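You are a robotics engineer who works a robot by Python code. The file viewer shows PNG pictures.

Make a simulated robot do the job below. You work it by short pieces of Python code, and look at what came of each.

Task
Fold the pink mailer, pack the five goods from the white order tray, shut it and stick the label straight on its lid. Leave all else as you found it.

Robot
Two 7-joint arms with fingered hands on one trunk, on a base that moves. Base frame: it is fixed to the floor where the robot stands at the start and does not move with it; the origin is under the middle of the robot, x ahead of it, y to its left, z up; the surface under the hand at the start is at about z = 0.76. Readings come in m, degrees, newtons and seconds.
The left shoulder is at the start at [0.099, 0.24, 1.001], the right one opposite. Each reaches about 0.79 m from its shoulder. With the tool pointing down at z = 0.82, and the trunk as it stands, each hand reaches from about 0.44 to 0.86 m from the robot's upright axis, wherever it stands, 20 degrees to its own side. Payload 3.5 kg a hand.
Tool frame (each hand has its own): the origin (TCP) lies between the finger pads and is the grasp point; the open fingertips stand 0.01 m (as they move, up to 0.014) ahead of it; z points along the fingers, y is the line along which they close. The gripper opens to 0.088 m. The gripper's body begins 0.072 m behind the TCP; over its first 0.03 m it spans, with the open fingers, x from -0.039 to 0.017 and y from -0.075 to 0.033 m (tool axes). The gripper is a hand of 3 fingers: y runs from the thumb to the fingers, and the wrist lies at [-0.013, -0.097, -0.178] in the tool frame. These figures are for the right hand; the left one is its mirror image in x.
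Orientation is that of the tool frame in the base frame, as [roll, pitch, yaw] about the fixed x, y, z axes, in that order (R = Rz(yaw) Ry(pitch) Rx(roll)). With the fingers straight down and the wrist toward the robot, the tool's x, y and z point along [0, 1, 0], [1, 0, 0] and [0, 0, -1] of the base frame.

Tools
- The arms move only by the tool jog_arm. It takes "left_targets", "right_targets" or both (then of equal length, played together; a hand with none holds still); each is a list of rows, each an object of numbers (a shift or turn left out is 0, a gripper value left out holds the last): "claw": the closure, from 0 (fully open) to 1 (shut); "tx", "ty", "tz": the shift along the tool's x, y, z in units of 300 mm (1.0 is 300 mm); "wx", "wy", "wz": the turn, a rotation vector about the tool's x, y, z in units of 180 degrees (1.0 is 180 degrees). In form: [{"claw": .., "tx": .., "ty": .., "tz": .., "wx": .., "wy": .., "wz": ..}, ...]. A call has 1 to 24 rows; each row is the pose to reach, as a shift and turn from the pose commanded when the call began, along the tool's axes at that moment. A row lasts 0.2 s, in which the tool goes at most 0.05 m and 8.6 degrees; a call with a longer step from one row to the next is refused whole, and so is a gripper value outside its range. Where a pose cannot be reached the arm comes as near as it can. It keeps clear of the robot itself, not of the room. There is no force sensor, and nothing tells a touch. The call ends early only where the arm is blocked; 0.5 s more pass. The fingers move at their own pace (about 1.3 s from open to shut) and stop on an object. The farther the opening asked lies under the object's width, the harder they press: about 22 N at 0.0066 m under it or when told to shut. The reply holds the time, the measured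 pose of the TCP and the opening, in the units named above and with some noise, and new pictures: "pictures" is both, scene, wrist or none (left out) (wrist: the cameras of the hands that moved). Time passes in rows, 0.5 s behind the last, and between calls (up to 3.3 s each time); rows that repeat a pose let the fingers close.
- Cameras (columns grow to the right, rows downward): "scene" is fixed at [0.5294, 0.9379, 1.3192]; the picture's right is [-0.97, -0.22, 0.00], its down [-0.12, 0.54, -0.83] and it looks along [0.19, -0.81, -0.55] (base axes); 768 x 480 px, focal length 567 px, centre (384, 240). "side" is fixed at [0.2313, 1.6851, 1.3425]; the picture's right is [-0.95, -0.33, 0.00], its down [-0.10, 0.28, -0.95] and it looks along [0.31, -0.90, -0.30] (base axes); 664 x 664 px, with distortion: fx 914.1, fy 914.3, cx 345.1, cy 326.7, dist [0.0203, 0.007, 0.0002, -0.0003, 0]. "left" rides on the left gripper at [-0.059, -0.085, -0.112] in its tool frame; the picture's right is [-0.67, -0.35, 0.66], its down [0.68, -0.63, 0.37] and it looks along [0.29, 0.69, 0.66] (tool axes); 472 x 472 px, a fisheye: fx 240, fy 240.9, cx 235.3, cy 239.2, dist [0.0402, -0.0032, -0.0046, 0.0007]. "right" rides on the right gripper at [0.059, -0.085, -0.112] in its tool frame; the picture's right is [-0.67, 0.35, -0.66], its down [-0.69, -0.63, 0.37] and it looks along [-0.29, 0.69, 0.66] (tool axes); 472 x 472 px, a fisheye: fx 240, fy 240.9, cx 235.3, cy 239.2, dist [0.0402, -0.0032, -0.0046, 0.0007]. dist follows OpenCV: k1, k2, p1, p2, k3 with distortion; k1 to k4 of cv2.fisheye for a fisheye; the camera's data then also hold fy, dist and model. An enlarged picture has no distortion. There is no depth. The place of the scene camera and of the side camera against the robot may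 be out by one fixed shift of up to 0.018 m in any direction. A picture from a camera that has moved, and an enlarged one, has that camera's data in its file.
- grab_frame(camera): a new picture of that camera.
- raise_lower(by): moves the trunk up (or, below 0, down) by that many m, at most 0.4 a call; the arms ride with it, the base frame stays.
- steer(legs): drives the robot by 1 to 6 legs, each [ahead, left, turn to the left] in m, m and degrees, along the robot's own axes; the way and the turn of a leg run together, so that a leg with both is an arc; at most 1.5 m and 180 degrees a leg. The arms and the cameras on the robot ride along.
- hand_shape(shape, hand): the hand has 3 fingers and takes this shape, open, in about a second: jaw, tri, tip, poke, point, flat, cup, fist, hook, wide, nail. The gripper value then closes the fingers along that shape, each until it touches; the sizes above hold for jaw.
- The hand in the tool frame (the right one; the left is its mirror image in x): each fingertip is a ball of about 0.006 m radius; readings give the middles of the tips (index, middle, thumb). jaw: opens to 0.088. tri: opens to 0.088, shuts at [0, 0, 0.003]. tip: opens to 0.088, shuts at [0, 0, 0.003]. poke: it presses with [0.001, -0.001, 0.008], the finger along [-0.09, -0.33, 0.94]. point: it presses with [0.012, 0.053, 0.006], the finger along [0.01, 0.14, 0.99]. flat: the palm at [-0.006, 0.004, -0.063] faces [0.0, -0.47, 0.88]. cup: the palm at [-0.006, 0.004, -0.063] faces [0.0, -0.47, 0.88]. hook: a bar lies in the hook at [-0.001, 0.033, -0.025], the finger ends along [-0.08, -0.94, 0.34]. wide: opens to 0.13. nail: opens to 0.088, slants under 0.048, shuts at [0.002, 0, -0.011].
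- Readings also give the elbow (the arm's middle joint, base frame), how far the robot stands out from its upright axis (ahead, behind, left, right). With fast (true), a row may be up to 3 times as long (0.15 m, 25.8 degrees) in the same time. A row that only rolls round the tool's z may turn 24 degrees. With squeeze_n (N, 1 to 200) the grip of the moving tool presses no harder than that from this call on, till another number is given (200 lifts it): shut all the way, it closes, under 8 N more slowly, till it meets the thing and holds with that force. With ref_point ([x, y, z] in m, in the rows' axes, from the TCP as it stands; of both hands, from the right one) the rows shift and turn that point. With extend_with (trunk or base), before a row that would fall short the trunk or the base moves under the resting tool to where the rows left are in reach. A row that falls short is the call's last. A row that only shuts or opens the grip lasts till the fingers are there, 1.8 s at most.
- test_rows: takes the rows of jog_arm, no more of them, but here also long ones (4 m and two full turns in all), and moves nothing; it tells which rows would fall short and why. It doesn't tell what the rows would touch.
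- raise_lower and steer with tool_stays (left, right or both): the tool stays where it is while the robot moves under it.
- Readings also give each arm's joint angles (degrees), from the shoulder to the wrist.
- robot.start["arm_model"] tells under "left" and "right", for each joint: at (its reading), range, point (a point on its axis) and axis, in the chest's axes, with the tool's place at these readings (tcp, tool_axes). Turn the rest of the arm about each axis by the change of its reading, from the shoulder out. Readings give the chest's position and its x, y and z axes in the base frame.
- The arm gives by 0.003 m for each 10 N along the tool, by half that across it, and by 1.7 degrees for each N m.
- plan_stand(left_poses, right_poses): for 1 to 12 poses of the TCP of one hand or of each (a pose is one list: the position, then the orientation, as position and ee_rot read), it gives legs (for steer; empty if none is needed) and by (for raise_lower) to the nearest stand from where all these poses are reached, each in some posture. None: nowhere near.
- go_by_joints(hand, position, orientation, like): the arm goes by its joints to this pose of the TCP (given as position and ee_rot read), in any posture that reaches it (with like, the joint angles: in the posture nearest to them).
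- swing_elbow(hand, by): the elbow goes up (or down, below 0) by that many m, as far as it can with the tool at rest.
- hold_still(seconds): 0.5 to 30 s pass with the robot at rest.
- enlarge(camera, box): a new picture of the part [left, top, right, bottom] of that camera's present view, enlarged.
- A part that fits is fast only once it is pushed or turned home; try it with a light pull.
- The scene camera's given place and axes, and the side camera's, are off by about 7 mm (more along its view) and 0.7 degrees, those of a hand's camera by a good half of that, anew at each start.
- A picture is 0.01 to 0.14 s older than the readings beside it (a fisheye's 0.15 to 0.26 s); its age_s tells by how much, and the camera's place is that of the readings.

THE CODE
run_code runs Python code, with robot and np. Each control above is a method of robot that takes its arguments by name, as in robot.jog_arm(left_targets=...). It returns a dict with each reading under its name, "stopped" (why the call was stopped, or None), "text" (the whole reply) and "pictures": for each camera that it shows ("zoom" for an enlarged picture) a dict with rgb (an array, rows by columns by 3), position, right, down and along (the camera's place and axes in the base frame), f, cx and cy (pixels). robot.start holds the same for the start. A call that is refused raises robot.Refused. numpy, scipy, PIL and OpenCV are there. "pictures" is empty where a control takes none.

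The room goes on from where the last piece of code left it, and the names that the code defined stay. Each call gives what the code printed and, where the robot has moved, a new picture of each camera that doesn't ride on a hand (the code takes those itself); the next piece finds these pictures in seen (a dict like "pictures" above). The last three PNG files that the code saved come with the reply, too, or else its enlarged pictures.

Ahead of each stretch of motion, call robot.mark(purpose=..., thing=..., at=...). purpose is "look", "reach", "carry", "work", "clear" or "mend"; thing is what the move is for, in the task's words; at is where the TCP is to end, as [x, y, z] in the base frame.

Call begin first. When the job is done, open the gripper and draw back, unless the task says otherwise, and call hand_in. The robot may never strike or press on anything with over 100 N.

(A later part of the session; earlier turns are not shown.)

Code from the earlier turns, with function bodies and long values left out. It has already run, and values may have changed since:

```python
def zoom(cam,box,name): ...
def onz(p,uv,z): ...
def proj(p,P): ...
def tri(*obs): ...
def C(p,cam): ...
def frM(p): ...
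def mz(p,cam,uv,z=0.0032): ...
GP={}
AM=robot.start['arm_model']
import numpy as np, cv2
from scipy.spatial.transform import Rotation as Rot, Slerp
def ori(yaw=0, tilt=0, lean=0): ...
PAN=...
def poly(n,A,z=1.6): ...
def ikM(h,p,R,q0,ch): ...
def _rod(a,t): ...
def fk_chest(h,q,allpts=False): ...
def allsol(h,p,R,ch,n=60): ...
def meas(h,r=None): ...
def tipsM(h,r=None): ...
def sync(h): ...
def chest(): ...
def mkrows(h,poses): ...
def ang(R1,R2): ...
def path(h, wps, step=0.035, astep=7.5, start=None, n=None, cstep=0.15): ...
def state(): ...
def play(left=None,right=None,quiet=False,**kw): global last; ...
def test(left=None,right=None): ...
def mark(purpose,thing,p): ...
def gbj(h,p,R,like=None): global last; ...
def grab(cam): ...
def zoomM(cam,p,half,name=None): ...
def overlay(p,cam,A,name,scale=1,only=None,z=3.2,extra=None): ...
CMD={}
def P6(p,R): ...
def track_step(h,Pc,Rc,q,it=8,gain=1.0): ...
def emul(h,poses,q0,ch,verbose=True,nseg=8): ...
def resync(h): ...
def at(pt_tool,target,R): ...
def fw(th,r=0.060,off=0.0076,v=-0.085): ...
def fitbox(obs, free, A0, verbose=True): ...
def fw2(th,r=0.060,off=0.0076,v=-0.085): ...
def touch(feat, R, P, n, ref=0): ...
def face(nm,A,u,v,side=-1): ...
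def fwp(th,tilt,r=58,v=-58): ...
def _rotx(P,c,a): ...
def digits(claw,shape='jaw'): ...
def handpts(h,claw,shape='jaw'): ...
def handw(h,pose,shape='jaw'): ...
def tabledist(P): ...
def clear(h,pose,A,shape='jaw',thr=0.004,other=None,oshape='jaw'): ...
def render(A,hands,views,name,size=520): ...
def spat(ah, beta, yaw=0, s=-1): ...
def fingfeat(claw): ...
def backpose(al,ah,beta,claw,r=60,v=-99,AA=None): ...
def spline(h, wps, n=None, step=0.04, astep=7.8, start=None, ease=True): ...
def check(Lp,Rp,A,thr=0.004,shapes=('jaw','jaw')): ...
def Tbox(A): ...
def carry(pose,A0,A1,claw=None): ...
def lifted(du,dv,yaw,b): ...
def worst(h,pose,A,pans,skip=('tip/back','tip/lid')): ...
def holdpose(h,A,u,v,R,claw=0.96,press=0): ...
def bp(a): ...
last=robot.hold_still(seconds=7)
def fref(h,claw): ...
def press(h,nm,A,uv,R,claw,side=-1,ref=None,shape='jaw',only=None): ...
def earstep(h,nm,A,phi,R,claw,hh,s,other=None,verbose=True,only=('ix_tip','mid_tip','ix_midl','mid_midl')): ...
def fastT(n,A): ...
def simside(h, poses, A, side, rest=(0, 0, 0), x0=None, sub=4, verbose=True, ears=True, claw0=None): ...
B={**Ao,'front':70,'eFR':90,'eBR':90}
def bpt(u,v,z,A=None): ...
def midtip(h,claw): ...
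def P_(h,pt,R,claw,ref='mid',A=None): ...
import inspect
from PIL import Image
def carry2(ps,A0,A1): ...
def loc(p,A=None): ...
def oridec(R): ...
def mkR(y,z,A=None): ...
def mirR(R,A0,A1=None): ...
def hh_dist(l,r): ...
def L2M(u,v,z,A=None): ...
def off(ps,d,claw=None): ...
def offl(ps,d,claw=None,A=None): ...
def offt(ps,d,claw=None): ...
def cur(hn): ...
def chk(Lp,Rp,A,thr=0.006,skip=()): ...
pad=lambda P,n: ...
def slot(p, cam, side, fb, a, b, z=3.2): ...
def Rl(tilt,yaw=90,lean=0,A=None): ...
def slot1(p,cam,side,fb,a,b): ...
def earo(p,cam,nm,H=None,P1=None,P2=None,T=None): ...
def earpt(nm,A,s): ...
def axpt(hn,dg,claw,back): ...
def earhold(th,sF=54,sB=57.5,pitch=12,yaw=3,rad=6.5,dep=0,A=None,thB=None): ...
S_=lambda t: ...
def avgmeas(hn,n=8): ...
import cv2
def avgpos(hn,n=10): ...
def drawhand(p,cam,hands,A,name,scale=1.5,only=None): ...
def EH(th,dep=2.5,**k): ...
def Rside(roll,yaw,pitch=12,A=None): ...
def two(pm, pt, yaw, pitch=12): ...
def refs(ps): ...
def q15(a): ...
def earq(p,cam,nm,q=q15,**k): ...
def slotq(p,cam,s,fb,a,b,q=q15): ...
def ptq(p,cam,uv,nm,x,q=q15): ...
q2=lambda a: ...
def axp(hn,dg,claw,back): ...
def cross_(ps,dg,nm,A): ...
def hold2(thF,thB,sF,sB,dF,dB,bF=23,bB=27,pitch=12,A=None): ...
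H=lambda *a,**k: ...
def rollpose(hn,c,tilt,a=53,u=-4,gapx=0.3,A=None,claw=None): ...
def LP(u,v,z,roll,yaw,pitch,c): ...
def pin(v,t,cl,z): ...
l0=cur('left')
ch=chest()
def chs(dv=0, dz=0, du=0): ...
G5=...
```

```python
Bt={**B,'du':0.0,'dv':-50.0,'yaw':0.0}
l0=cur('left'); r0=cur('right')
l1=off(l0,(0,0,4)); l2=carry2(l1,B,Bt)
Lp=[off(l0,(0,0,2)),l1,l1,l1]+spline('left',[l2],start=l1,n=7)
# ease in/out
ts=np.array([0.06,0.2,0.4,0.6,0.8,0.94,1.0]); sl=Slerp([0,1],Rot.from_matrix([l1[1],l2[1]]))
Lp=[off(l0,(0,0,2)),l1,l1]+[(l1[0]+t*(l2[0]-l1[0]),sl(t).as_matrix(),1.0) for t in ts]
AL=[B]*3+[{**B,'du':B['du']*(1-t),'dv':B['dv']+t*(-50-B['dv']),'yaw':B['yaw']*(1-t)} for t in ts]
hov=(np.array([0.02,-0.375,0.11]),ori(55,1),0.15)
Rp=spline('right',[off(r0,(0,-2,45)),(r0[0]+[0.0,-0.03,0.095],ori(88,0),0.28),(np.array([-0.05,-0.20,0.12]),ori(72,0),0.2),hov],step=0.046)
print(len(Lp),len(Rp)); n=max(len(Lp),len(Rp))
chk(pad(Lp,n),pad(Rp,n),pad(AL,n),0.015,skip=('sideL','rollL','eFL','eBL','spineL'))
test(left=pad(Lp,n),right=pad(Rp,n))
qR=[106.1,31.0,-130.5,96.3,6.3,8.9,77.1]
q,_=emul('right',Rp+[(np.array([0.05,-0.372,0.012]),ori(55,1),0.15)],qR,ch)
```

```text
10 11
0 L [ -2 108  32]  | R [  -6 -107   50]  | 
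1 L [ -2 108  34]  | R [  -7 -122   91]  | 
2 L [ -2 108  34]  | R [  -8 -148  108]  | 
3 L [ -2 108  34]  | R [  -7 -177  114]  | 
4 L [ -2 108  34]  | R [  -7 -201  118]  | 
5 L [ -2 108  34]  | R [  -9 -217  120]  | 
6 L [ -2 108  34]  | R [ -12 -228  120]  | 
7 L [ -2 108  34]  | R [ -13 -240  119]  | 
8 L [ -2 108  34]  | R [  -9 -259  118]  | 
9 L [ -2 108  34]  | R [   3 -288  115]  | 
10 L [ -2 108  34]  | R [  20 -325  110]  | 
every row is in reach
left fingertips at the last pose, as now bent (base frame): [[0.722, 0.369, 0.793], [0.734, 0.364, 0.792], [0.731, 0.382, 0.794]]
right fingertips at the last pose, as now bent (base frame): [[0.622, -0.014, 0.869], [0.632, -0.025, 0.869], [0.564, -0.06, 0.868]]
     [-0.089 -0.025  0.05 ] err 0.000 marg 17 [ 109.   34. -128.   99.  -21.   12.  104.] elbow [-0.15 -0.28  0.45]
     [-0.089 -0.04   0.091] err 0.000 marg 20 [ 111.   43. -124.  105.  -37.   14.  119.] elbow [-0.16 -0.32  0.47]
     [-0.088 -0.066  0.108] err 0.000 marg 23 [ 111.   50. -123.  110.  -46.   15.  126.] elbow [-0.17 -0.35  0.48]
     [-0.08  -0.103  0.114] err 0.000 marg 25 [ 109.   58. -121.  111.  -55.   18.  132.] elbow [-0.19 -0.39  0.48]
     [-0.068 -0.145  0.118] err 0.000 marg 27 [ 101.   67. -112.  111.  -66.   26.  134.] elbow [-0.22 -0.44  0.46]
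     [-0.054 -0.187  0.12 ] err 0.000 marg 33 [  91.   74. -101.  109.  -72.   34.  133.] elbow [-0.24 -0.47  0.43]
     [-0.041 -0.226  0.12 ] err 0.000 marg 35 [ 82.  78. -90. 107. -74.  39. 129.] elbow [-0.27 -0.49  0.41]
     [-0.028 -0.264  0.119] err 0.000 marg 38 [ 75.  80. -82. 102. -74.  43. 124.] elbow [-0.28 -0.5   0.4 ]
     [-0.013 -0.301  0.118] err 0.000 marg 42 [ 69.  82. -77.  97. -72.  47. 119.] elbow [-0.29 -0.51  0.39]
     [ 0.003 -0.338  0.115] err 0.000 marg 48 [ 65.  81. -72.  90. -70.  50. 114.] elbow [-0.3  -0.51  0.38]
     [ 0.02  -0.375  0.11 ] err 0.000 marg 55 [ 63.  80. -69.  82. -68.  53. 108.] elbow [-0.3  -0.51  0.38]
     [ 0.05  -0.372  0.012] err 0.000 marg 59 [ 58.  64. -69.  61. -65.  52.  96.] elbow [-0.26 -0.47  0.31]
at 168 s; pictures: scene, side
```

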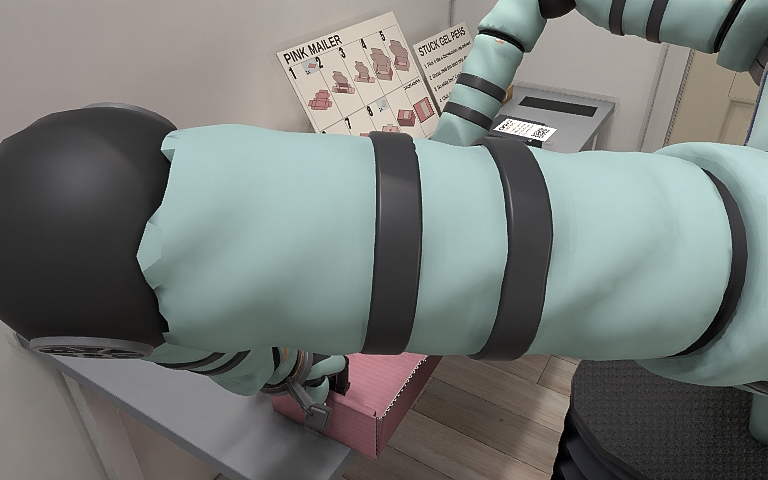

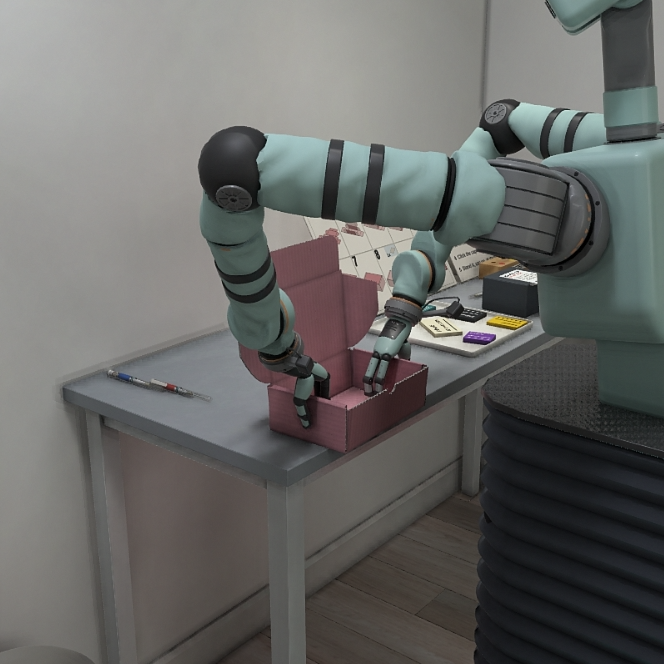

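```python
mark('carry','pink mailer',l2[0])
r=play(left=pad(Lp,n),right=pad(Rp,n))
B.update(Bt)
pr=grab('right'); pl=grab('left')
overlay(pl,'left',B,'a.png',scale=2,only=['front','base','back','lid'])
Image.fromarray(pr['rgb']).resize((1180,1180),Image.BICUBIC).save('b.png')
z2=zoomM('side',(0.04,-0.41,0.01),150,'c.png')
```

```text
left p [-1.  56.7 34.6] dev [ 0.9 -1.3  1. ] rot dev 0.3 w 0.0101 q [99.2, 37.3, -120.9, 78.7, -28.5, 31.6, 92.0] elb [-0.15  0.29  0.41] 
    tips [[-4.9, 48.3, 31.2], [8.2, 47.9, 31.2], [-1.8, 64.3, 34.1]]
right p [  22.5 -378.3  109.8] dev [ 2.5 -3.3 -0.2] rot dev 0.4 w 0.0748 q [98.7, 78.1, -124.8, 81.6, -22.7, 40.0, 84.9] elb [-0.26 -0.48  0.45] 
    tips [[43.6, -340.1, 107.4], [54.9, -347.8, 106.2], [-2.6, -414.4, 106.9]]
at 171 s; pictures: scene, side, a.png, b.png, c.png
```

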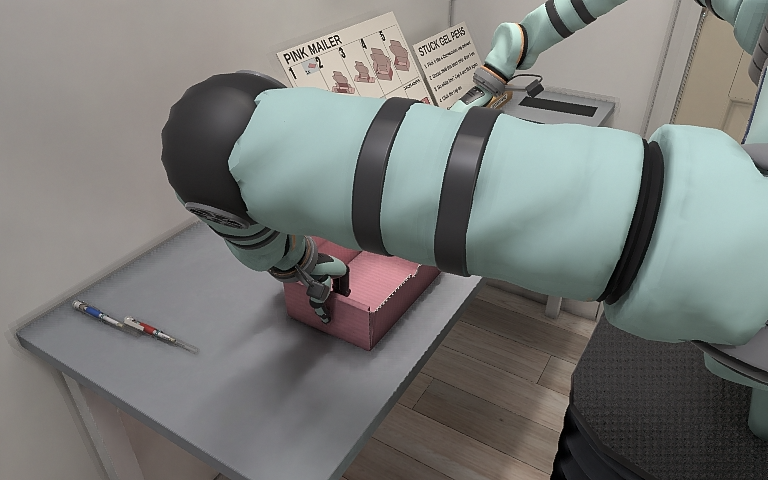

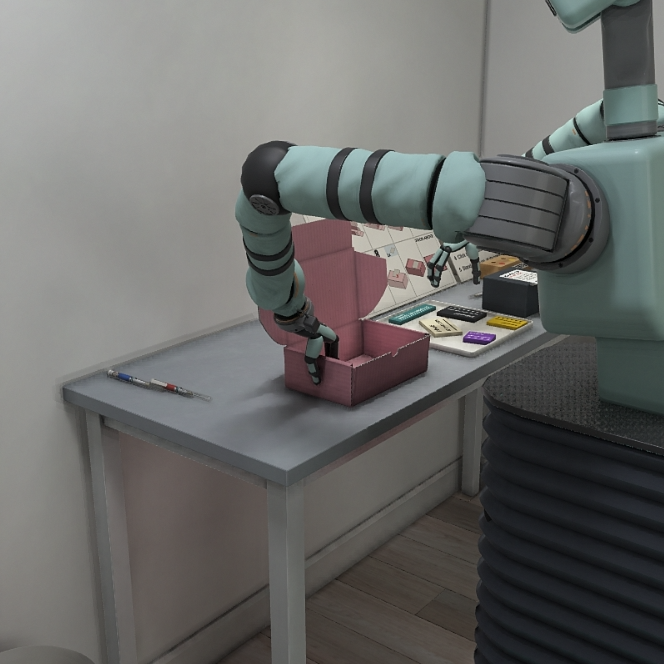

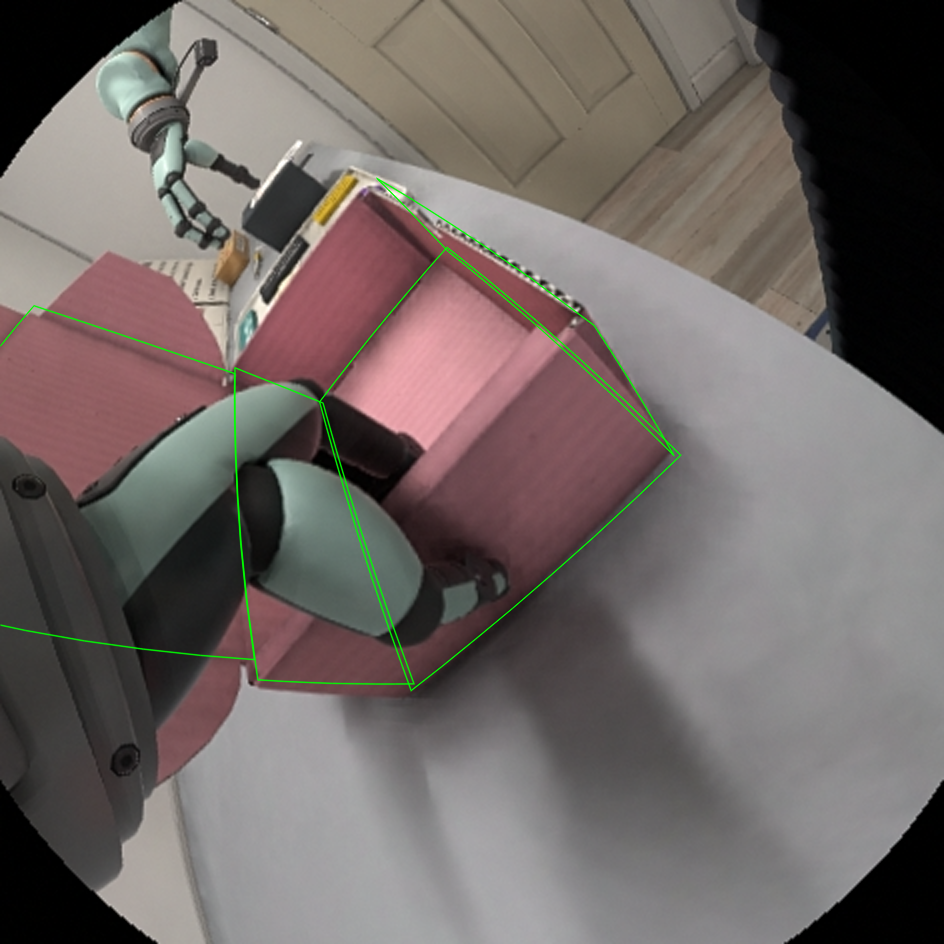

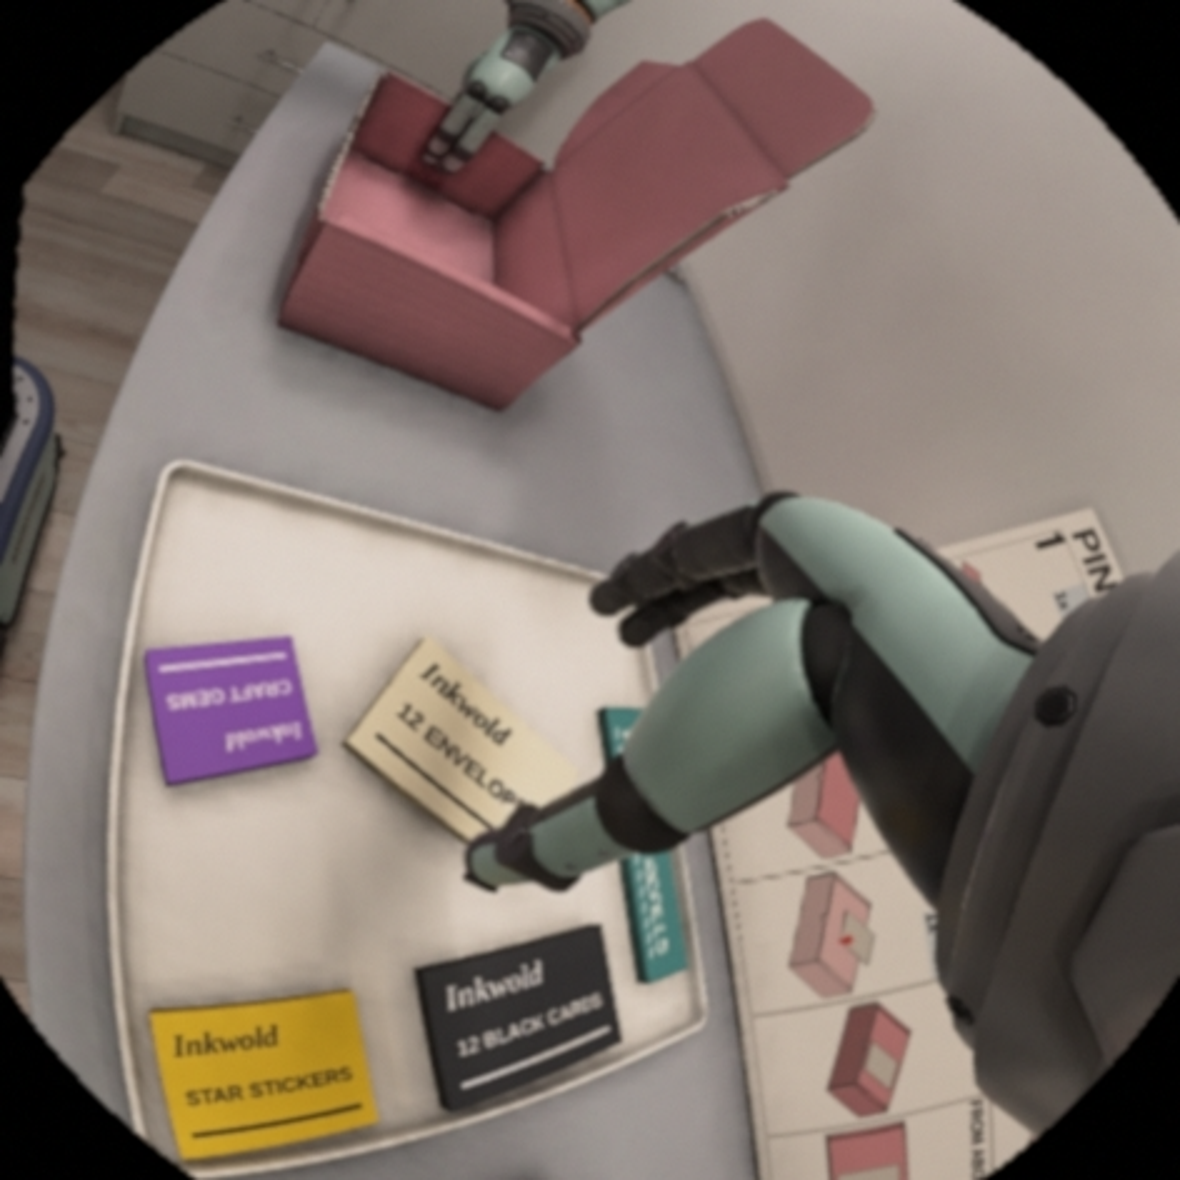

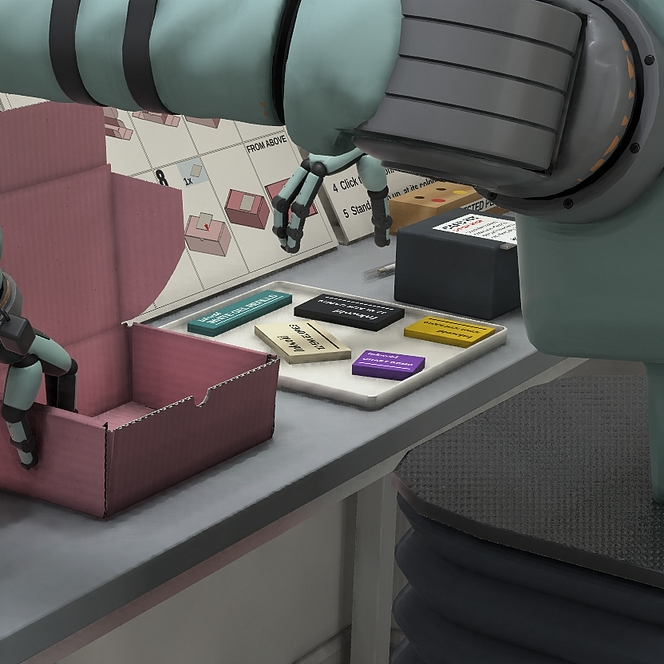

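```python
z2=zoomM('side',(0.0,-0.42,0.01),75,'a.png'); z3=zoomM('side',(0.10,-0.42,0.01),75,'b.png')
q25=lambda a:np.array([(a[0]+.5)/2.5-.5,(a[1]+.5)/2.5-.5])
im=cv2.resize(np.ascontiguousarray(pr['rgb']),None,fx=2.5,fy=2.5,interpolation=cv2.INTER_CUBIC)
for k,Q in GP.items():
    uv=np.array([proj(C(pr,'right'),frM(x))[0] for x in Q]); cv2.polylines(im,[np.round(((uv+.5)*2.5-.5)*16).astype(np.int32)],True,(0,255,0),1,cv2.LINE_AA,4)
Image.fromarray(im).save('c.png')
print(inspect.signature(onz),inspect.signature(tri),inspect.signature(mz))
```

```text
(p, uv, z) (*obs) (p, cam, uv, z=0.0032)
at 171 s; pictures: a.png, b.png, c.png
```

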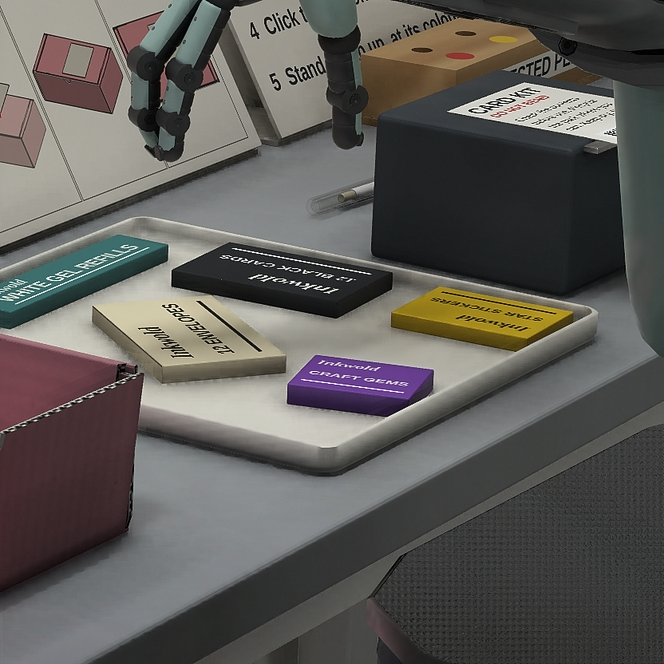

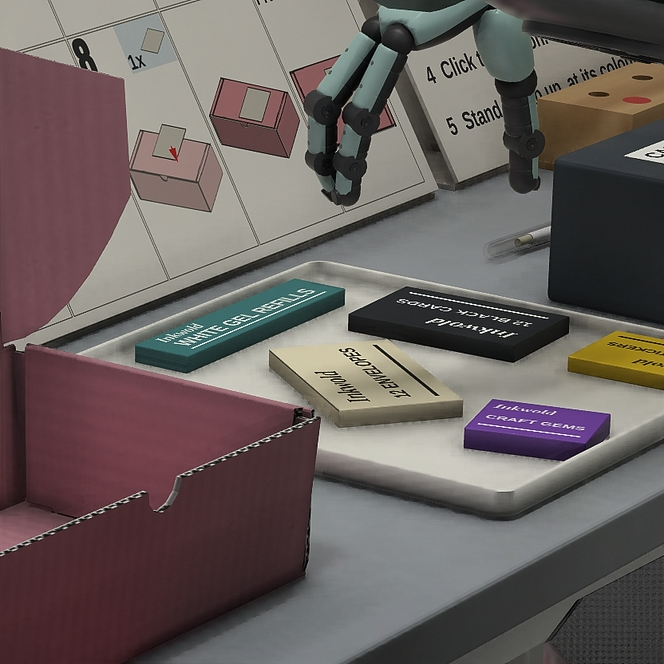

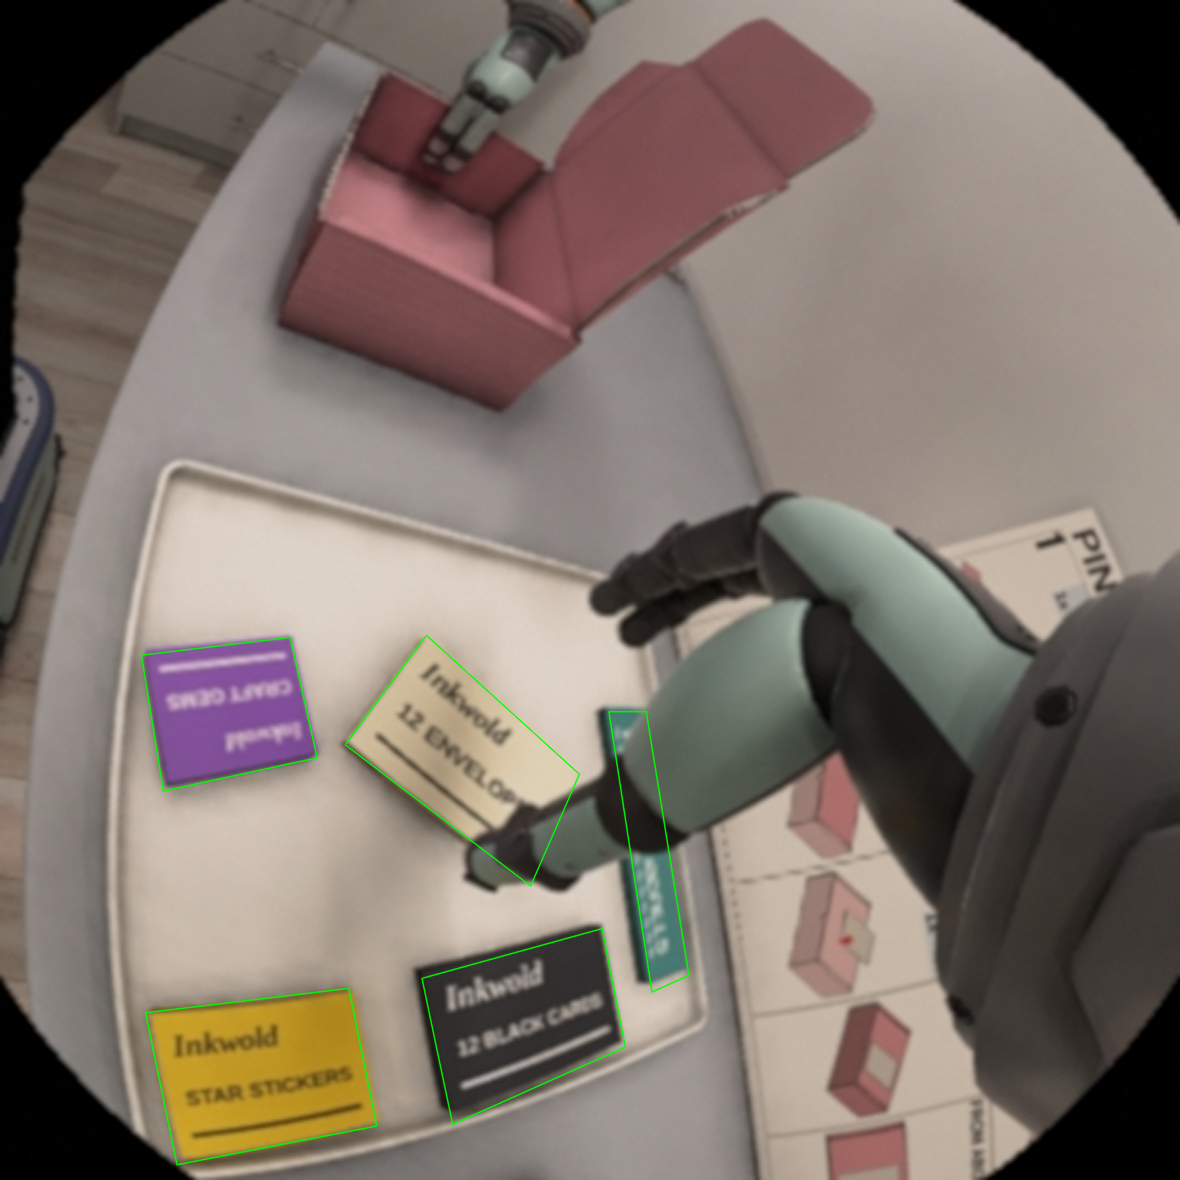

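```python
def rayM(p,cam,uv):
    c=C(p,cam); a=mz(p,cam,uv,0.0); b=mz(p,cam,uv,0.05); return np.array(a)[:3] if len(a)==3 else np.r_[a,0],np.array(b)[:3] if len(b)==3 else np.r_[b,0.05]
def triM(obs):
    A_=np.zeros((3,3)); b_=np.zeros(3); L=[]
    for p,cam,uv in obs:
        a,b=rayM(p,cam,np.array(uv,float)); d=(b-a)/np.linalg.norm(b-a); Pm=np.eye(3)-np.outer(d,d); A_+=Pm; b_+=Pm@a; L.append((a,Pm))
    x=np.linalg.solve(A_,b_); return x,max(np.linalg.norm(Pm@(x-a)) for a,Pm in L)
def zat(p,cam,uv,xy):
    a,b=rayM(p,cam,np.array(uv,float)); d=b-a; t=(np.array(xy)-a[:2])@d[:2]/(d[:2]@d[:2]); return (a+t*d)[2]
pairs={'purple':[((288,386),(290,637),(288,404)),((316,354),(316,751),None),((434,368),(167,783),None),((403,402),(146,650),None)],
'beige':[((162,366),(427,638),(162,383)),((286,356),(347,738),(286,374))],
'black':[((171,270),(600,925),(171,286)),((229,242),(620,1040),None),((393,272),(450,1108),(393,288)),((338,303),(422,968),(338,319))],
'yellow':[((391,313),(355,991),(391,327)),((437,287),(378,1121),None),((574,310),(182,1160),None),((526,338),(152,1010),None)],
'tray':[((330,448),(172,466),None),((137,217),(703,1024),None)]}
for k,L in pairs.items():
    for a,b,c in L:
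        x,e=triM([(z2,'side',a),(pr,'right',q25(b))]); print(k,np.round(x*1000,1),round(e*1000,1),'' if c is None else 'bottom %.1f'%(zat(z2,'side',c,x[:2])*1000), '' if c is None else 'thick %.1f'%((zat(z2,'side',a,x[:2])-zat(z2,'side',c,x[:2]))*1000))
for uv in((290,1160),(400,1138),(520,1098),(620,1060),(690,850),(113,900),(128,640)): print('rim',np.round(mz(pr,'right',q25(uv),0.016)*1000))
```

```text
purple [ -30.2 -333.1   13.5] 0.6 bottom 4.9 thick 8.4
purple [ -18.2 -374.2   15.5] 0.6  
purple [ -68.9 -391.    15.5] 0.8  
purple [ -80.5 -348.    13.1] 0.0  
beige [  28.3 -321.4   12.9] 0.0 bottom 4.9 thick 8.0
beige [  -6.2 -367.9   13.7] 0.8 bottom 4.9 thick 8.5
black [ 108.4 -444.4   13.3] 0.1 bottom 5.3 thick 8.0
black [ 111.6 -498.8   14.4] 0.1  
black [  23.9 -506.    15.3] 1.4 bottom 6.9 thick 8.0
black [  19.7 -451.3   13.6] 1.1 bottom 5.4 thick 7.9
yellow [  -5.6 -457.5   12.3] 1.0 bottom 5.2 thick 6.8
yellow [  -1.9 -505.8   12.6] 0.3  
yellow [ -70.5 -512.1   13.5] 1.3  
yellow [ -73.8 -462.2   12.9] 1.4  
tray [ -88.2 -275.7   13.4] 0.9  
tray [ 172.4 -508.3   12.8] 1.1  
rim [ -35. -514.   16.]
rim [   4. -512.   16.]
rim [  55. -509.   16.]
rim [ 109. -507.   16.]
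rim [ 174. -415.   16.]
rim [ -84. -428.   16.]
rim [ -87. -347.   16.]
at 171 s; pictures: none, as the robot has not moved
```

```python
import inspect
names=['grab','zoom','zoomM','proj','mz','triM','zat','overlay','drawhand','fitbox','ptq','ori','Rl','mkR','mirR','Rside','LP','cur','off','offl','offt','P_','press','holdpose','digits','axp','spline','pad','play','test','mark','resync','gbj','chk','clear','hh_dist','chest','chs','allsol','emul','pp','panT','poly','bpt','loc','carry2']
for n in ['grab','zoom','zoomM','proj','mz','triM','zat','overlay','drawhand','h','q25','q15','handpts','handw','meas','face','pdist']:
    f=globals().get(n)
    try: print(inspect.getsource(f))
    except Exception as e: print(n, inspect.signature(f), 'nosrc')
ps=grab('side'); pr=grab('right'); pl=grab('left'); psc=grab('scene')
from PIL import Image
Image.fromarray(ps['rgb']).resize((996,996)).save('a.png')
Image.fromarray(pr['rgb']).resize((944,944)).save('b.png')
Image.fromarray(psc['rgb']).resize((1152,720)).save('c.png')
for c in [0,0.15,0.3,0.5,0.7,0.85,1.0]:
    print(c,{k:np.round(v[3],1).tolist() for k,v in digits(c).items()})
print({k:np.round(v,1).tolist() for k,v in digits(0.3).items()})
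```

```text
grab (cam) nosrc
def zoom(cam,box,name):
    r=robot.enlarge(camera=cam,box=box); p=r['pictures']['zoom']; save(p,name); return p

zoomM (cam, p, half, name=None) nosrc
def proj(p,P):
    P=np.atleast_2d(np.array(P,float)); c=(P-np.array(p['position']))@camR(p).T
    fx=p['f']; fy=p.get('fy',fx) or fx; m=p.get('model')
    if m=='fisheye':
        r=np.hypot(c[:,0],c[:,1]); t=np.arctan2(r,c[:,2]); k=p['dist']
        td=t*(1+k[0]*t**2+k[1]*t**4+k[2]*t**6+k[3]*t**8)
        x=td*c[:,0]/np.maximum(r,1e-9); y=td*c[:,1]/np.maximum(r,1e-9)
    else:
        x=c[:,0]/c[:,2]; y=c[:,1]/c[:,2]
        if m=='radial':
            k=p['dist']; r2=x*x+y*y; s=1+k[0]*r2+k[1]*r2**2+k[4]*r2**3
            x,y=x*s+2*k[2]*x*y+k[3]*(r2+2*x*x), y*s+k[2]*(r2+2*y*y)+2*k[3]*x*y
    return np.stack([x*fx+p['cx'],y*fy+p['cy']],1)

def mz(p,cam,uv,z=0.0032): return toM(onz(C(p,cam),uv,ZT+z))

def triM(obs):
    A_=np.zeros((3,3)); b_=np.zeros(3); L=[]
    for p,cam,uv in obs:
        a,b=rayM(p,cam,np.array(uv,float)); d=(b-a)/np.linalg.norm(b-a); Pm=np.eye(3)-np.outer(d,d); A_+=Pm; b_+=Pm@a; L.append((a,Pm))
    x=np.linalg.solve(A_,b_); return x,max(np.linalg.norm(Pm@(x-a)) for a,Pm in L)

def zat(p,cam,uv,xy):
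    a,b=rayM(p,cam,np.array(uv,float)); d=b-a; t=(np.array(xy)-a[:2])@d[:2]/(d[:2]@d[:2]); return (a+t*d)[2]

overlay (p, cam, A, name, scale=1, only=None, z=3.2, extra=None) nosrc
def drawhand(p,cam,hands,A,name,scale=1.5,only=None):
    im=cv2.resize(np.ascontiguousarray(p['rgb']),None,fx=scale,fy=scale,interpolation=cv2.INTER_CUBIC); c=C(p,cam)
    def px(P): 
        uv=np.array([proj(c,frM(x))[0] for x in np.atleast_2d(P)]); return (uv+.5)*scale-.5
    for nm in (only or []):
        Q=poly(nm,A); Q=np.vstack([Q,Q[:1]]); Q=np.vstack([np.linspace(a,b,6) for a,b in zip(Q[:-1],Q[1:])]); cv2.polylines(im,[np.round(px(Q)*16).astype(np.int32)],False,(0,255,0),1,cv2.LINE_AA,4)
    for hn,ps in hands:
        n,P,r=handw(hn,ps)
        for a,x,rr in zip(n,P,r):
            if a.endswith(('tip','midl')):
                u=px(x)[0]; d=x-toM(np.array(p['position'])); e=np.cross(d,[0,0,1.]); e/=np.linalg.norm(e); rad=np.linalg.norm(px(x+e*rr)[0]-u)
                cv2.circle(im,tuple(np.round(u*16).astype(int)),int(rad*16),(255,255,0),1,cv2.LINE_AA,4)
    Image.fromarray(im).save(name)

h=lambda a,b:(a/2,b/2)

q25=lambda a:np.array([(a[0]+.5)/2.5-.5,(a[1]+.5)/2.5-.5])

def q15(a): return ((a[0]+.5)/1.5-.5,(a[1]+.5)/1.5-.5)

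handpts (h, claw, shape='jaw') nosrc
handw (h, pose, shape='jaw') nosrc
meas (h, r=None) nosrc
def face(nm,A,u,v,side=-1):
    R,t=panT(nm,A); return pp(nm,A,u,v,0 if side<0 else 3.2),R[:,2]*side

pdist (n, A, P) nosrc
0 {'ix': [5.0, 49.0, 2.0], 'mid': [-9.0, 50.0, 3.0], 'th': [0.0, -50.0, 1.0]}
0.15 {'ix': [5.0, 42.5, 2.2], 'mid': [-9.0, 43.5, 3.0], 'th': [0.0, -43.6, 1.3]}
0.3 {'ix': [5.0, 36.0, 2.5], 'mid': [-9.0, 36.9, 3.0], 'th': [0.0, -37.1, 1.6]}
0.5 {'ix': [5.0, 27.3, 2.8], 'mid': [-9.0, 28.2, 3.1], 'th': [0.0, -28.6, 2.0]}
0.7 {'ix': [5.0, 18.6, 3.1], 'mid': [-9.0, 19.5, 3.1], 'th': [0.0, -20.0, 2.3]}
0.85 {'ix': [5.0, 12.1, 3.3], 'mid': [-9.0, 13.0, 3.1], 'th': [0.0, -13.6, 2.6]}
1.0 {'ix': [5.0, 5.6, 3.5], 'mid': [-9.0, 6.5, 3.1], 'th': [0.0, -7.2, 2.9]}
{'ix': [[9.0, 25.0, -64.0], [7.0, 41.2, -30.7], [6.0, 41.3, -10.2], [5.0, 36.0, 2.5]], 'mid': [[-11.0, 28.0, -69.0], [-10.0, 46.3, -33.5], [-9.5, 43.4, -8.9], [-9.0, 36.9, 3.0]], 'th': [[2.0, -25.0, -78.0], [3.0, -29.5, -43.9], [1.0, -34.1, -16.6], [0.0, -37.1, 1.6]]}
at 171 s; pictures: a.png, b.png, c.png
```

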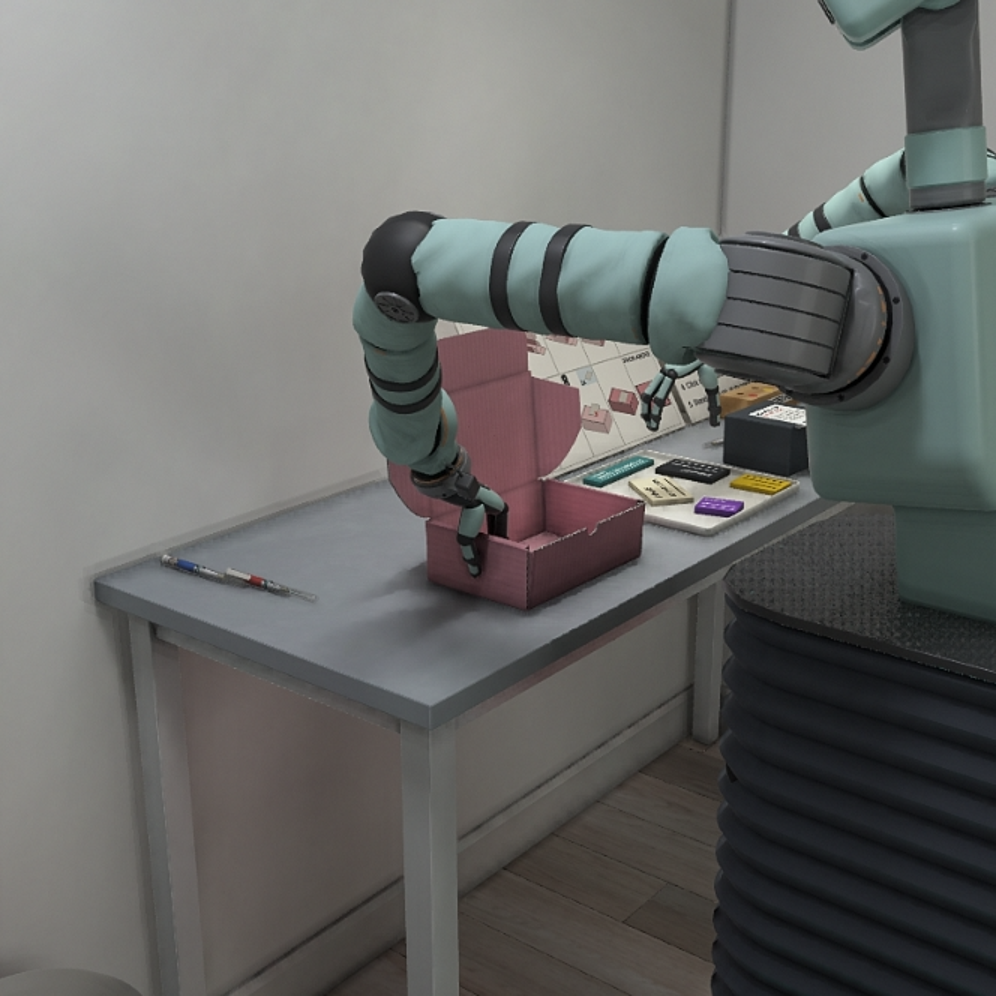

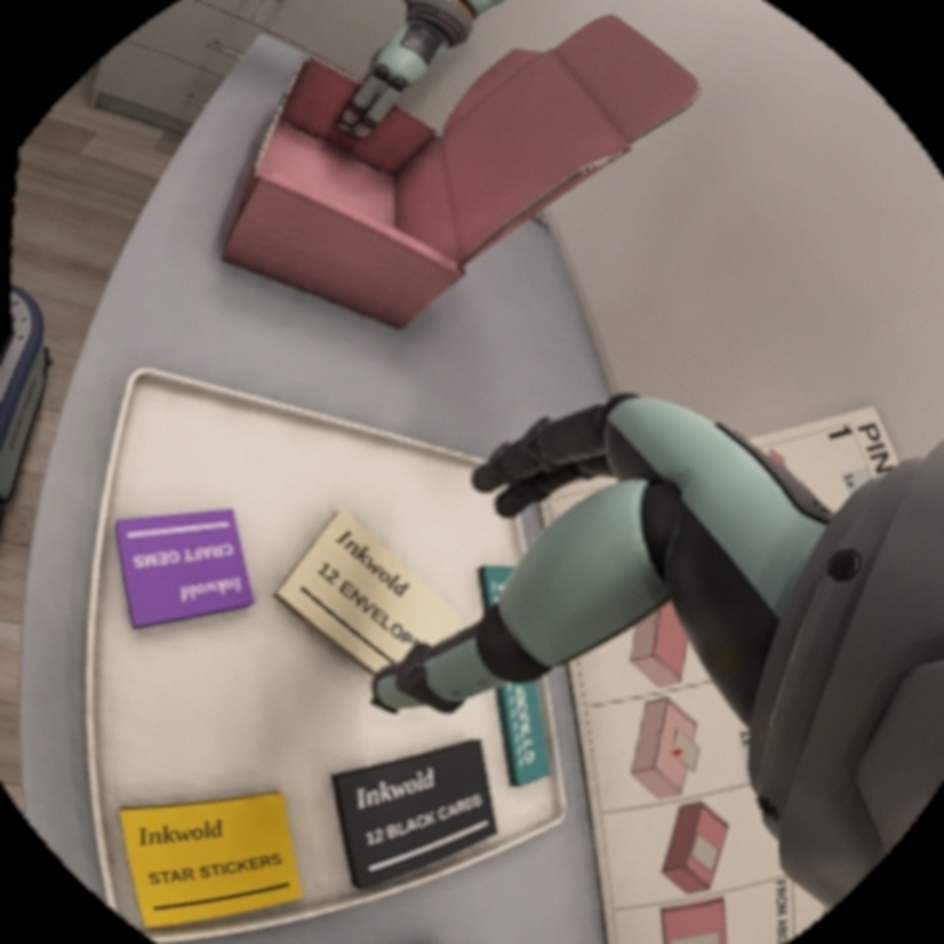

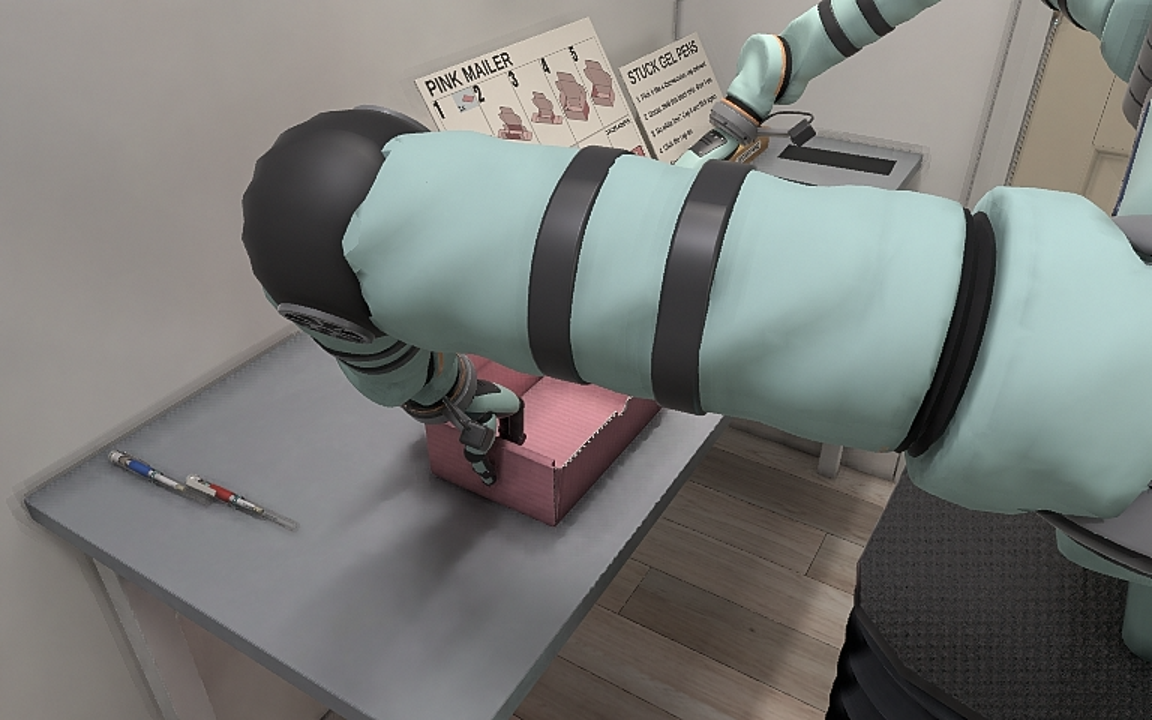

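```python
z1=zoom('right',[30,340,300,472],'a.png'); z2=zoom('right',[40,230,300,400],'b.png'); z3=zoom('side',[380,270,560,380],'c.png')
for z in (z1,z2,z3): print(z['rgb'].shape, z['f'], z['cx'], z['cy'])
```

```text
(472, 472, 3) 185.9 398.5 73.1
(472, 472, 3) 300.0 375.9 88.8
(664, 664, 3) 3376.8 -129.2 338.2
at 171 s; pictures: a.png, b.png, c.png
```

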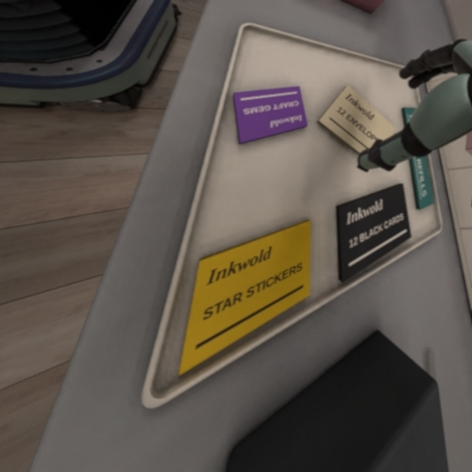

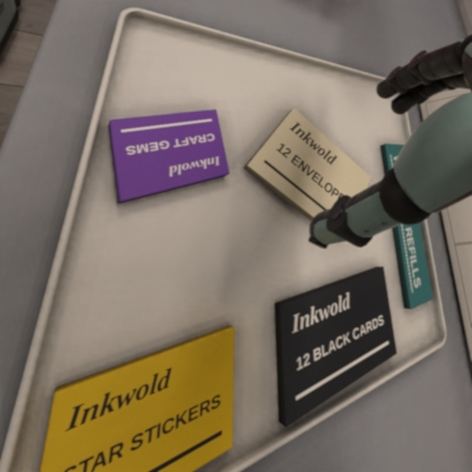

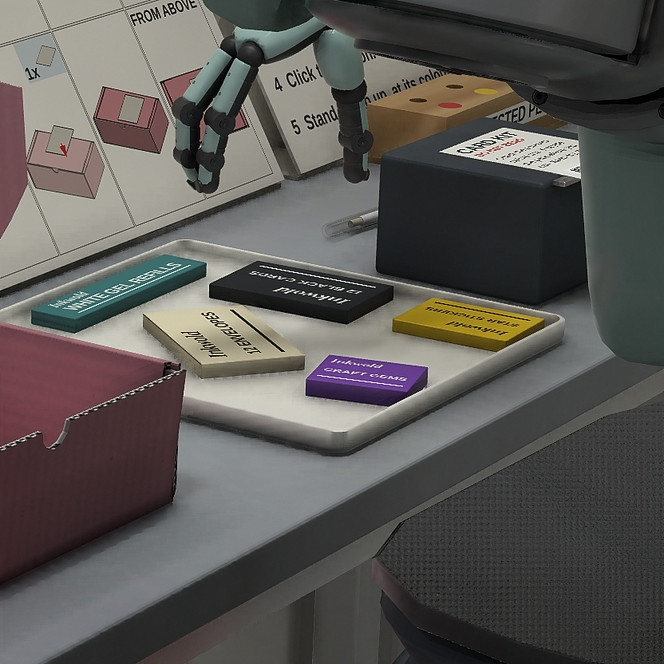

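```python
def ortho(p,cam,z,ur,vr,name,res=0.0004,grid=0.02,extra=None):
    # picture: right = -v, up = +u
    us=np.arange(ur[1],ur[0],-res); vs=np.arange(vr[1],vr[0],-res); VV,UU=np.meshgrid(vs,us)
    Pm=np.stack([UU.ravel(),VV.ravel(),np.full(UU.size,z)],1)
    o=frM(np.zeros(3)); Rr=np.array([frM(e)-o for e in np.eye(3)]).T
    uv=proj(C(p,cam),Pm@Rr.T+o).astype(np.float32)
    im=cv2.remap(np.ascontiguousarray(p['rgb']),uv[:,0].reshape(UU.shape),uv[:,1].reshape(UU.shape),cv2.INTER_CUBIC)
    for u in np.arange(np.ceil(ur[0]/grid)*grid,ur[1],grid):
        y=int(round((ur[1]-u)/res)); cv2.line(im,(0,y),(8,y),(255,0,0),1); cv2.putText(im,'%d'%round(u*1000),(10,y+4),0,0.4,(255,0,0),1)
        for v in np.arange(np.ceil(vr[0]/grid)*grid,vr[1],grid):
            x=int(round((vr[1]-v)/res)); cv2.drawMarker(im,(x,y),(0,0,255),cv2.MARKER_CROSS,5,1)
    for v in np.arange(np.ceil(vr[0]/grid)*grid,vr[1],grid):
        x=int(round((vr[1]-v)/res)); cv2.putText(im,'%d'%round(v*1000),(x-15,12),0,0.4,(255,0,0),1)
    for Q in (extra or []):
        Q=np.array(Q); pts=np.stack([(vr[1]-Q[:,1])/res,(ur[1]-Q[:,0])/res],1)
        cv2.polylines(im,[np.round(pts*16).astype(np.int32)],True,(0,255,0),1,cv2.LINE_AA,4)
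    Image.fromarray(im).save(name)
    return lambda x,y: np.array([ur[1]-y*res,vr[1]-x*res,z])
o1=ortho(pr,'right',0.0135,(-0.11,0.21),(-0.56,-0.25),'a.png',res=0.00033,extra=list(GP.values()))
o2=ortho(z3,'side',0.0135,(-0.11,0.21),(-0.56,-0.25),'b.png',res=0.00033,extra=list(GP.values()))
print(meas('right')[0],CMD['right'][0])
```

```text
[ 0.0225 -0.3783  0.1098] [ 0.02  -0.375  0.11 ]
at 171 s; pictures: a.png, b.png
```

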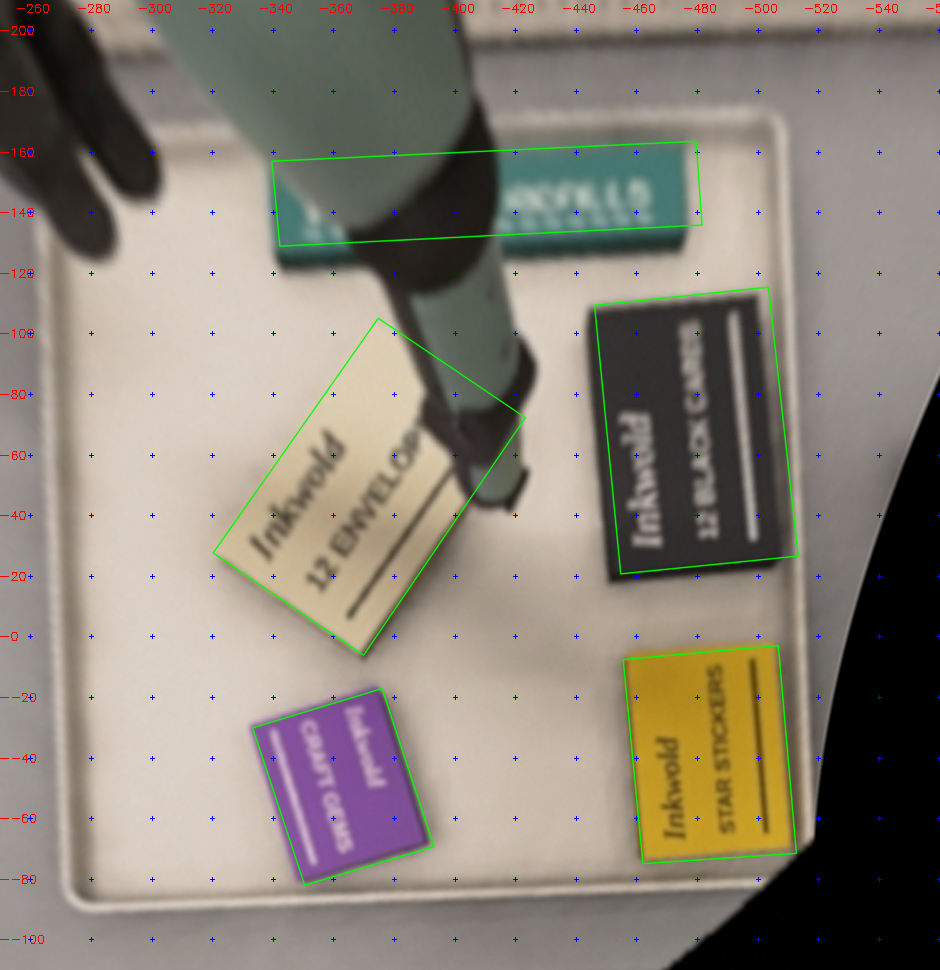

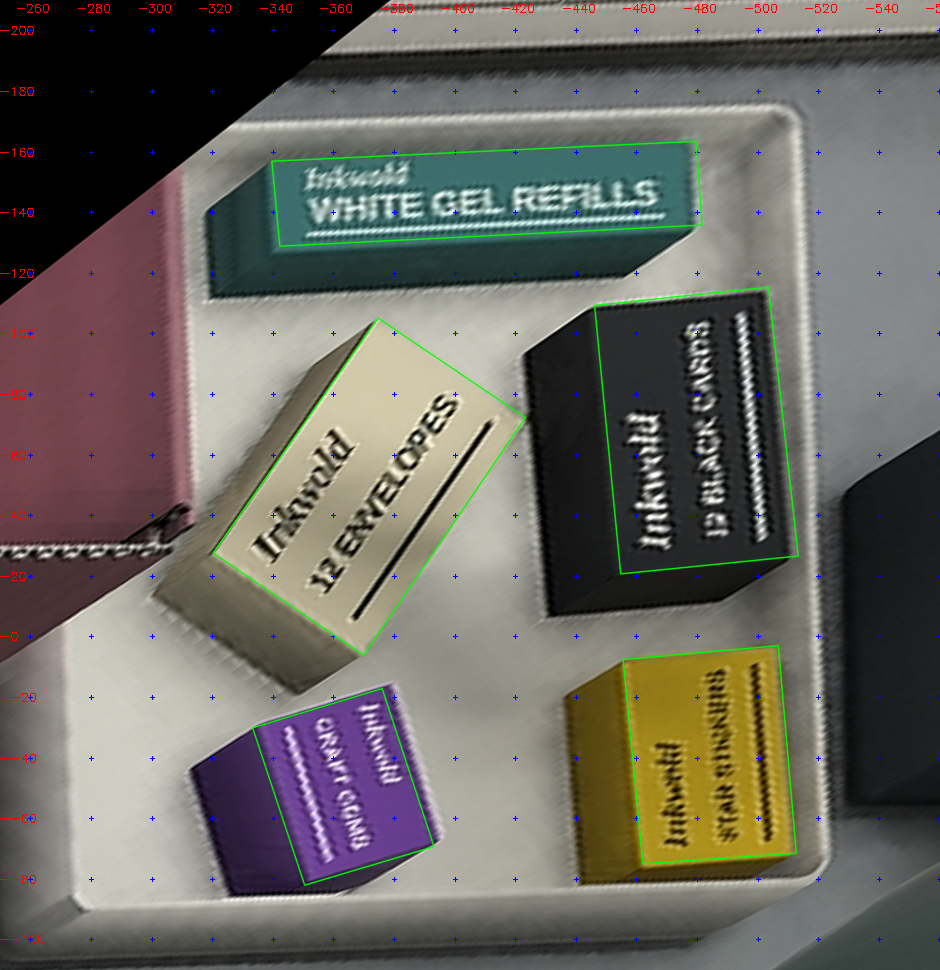

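```python
for k in ['lid','wingL','wingR','tuck','back','front','rollL','sideL']:
    print(k,PAN[k])
for k in ['lid','wingL','tuck']:
    print(k,np.round(np.array([loc(x) for x in poly(k,B)])).astype(int).tolist())
print(np.round(ori(55,1),3)); print(np.round(ori(0,10),3))
ch=chest(); print(ch)
print(np.round(cur('left')[0],4), np.round(meas('left')[0],4))
```

```text
lid ('back', (139, 0), (0, -1), [(139, -100), (275.5, -100), (275.5, 100), (139, 100)])
wingL ('lid', (0, 100), (1, 0), [(141, 100), (145, 113), (156, 129), (199, 159), (247.5, 159), (269, 100)])
wingR ('lid', (0, -100), (-1, 0), [(141, -100), (145, -113), (156, -129), (199, -159), (247.5, -159), (269, -100)])
tuck ('lid', (275.5, 0), (0, -1), [(275.5, -95), (325, -93), (338, -77), (338, 77), (325, 93), (275.5, 95)])
back ('base', (70, 0), (0, -1), [(70, -108), (139, -108), (139, 108), (70, 108)])
front ('base', (-70, 0), (0, 1), [(-70, -108), (-70, 108), (-138.5, 108), (-138.5, -108)])
rollL ('spineL', (0, 186.5), (1, 0), [(-68, 186.5), (68, 186.5), (64, 253), (-64, 253)])
sideL ('base', (0, 110.5), (1, 0), [(-71, 110.5), (71, 110.5), (71, 180.5), (-71, 180.5)])
lid [[76, -100, 70], [95, -100, 205], [95, 100, 205], [76, 100, 70]]
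wingL [[77, 100, 72], [77, 113, 76], [79, 129, 87], [85, 159, 130], [91, 159, 178], [94, 100, 199]]
tuck [[95, -95, 205], [102, -93, 255], [104, -77, 267], [104, 77, 267], [102, 93, 255], [95, 95, 205]]
[[-0.819  0.573  0.01 ]
 [ 0.574  0.819  0.014]
 [ 0.     0.017 -1.   ]]
[[ 0.     0.985  0.174]
 [ 1.     0.     0.   ]
 [ 0.     0.174 -0.985]]
(array([-0.5   , -0.0092,  0.3832]), array([[ 0.989 , -0.0046,  0.1481],
       [ 0.0047,  1.    , -0.0004],
       [-0.1481,  0.0011,  0.989 ]]))
[-0.002   0.058   0.0336] [-0.001   0.0567  0.0346]
at 171 s; pictures: none, as the robot has not moved
```

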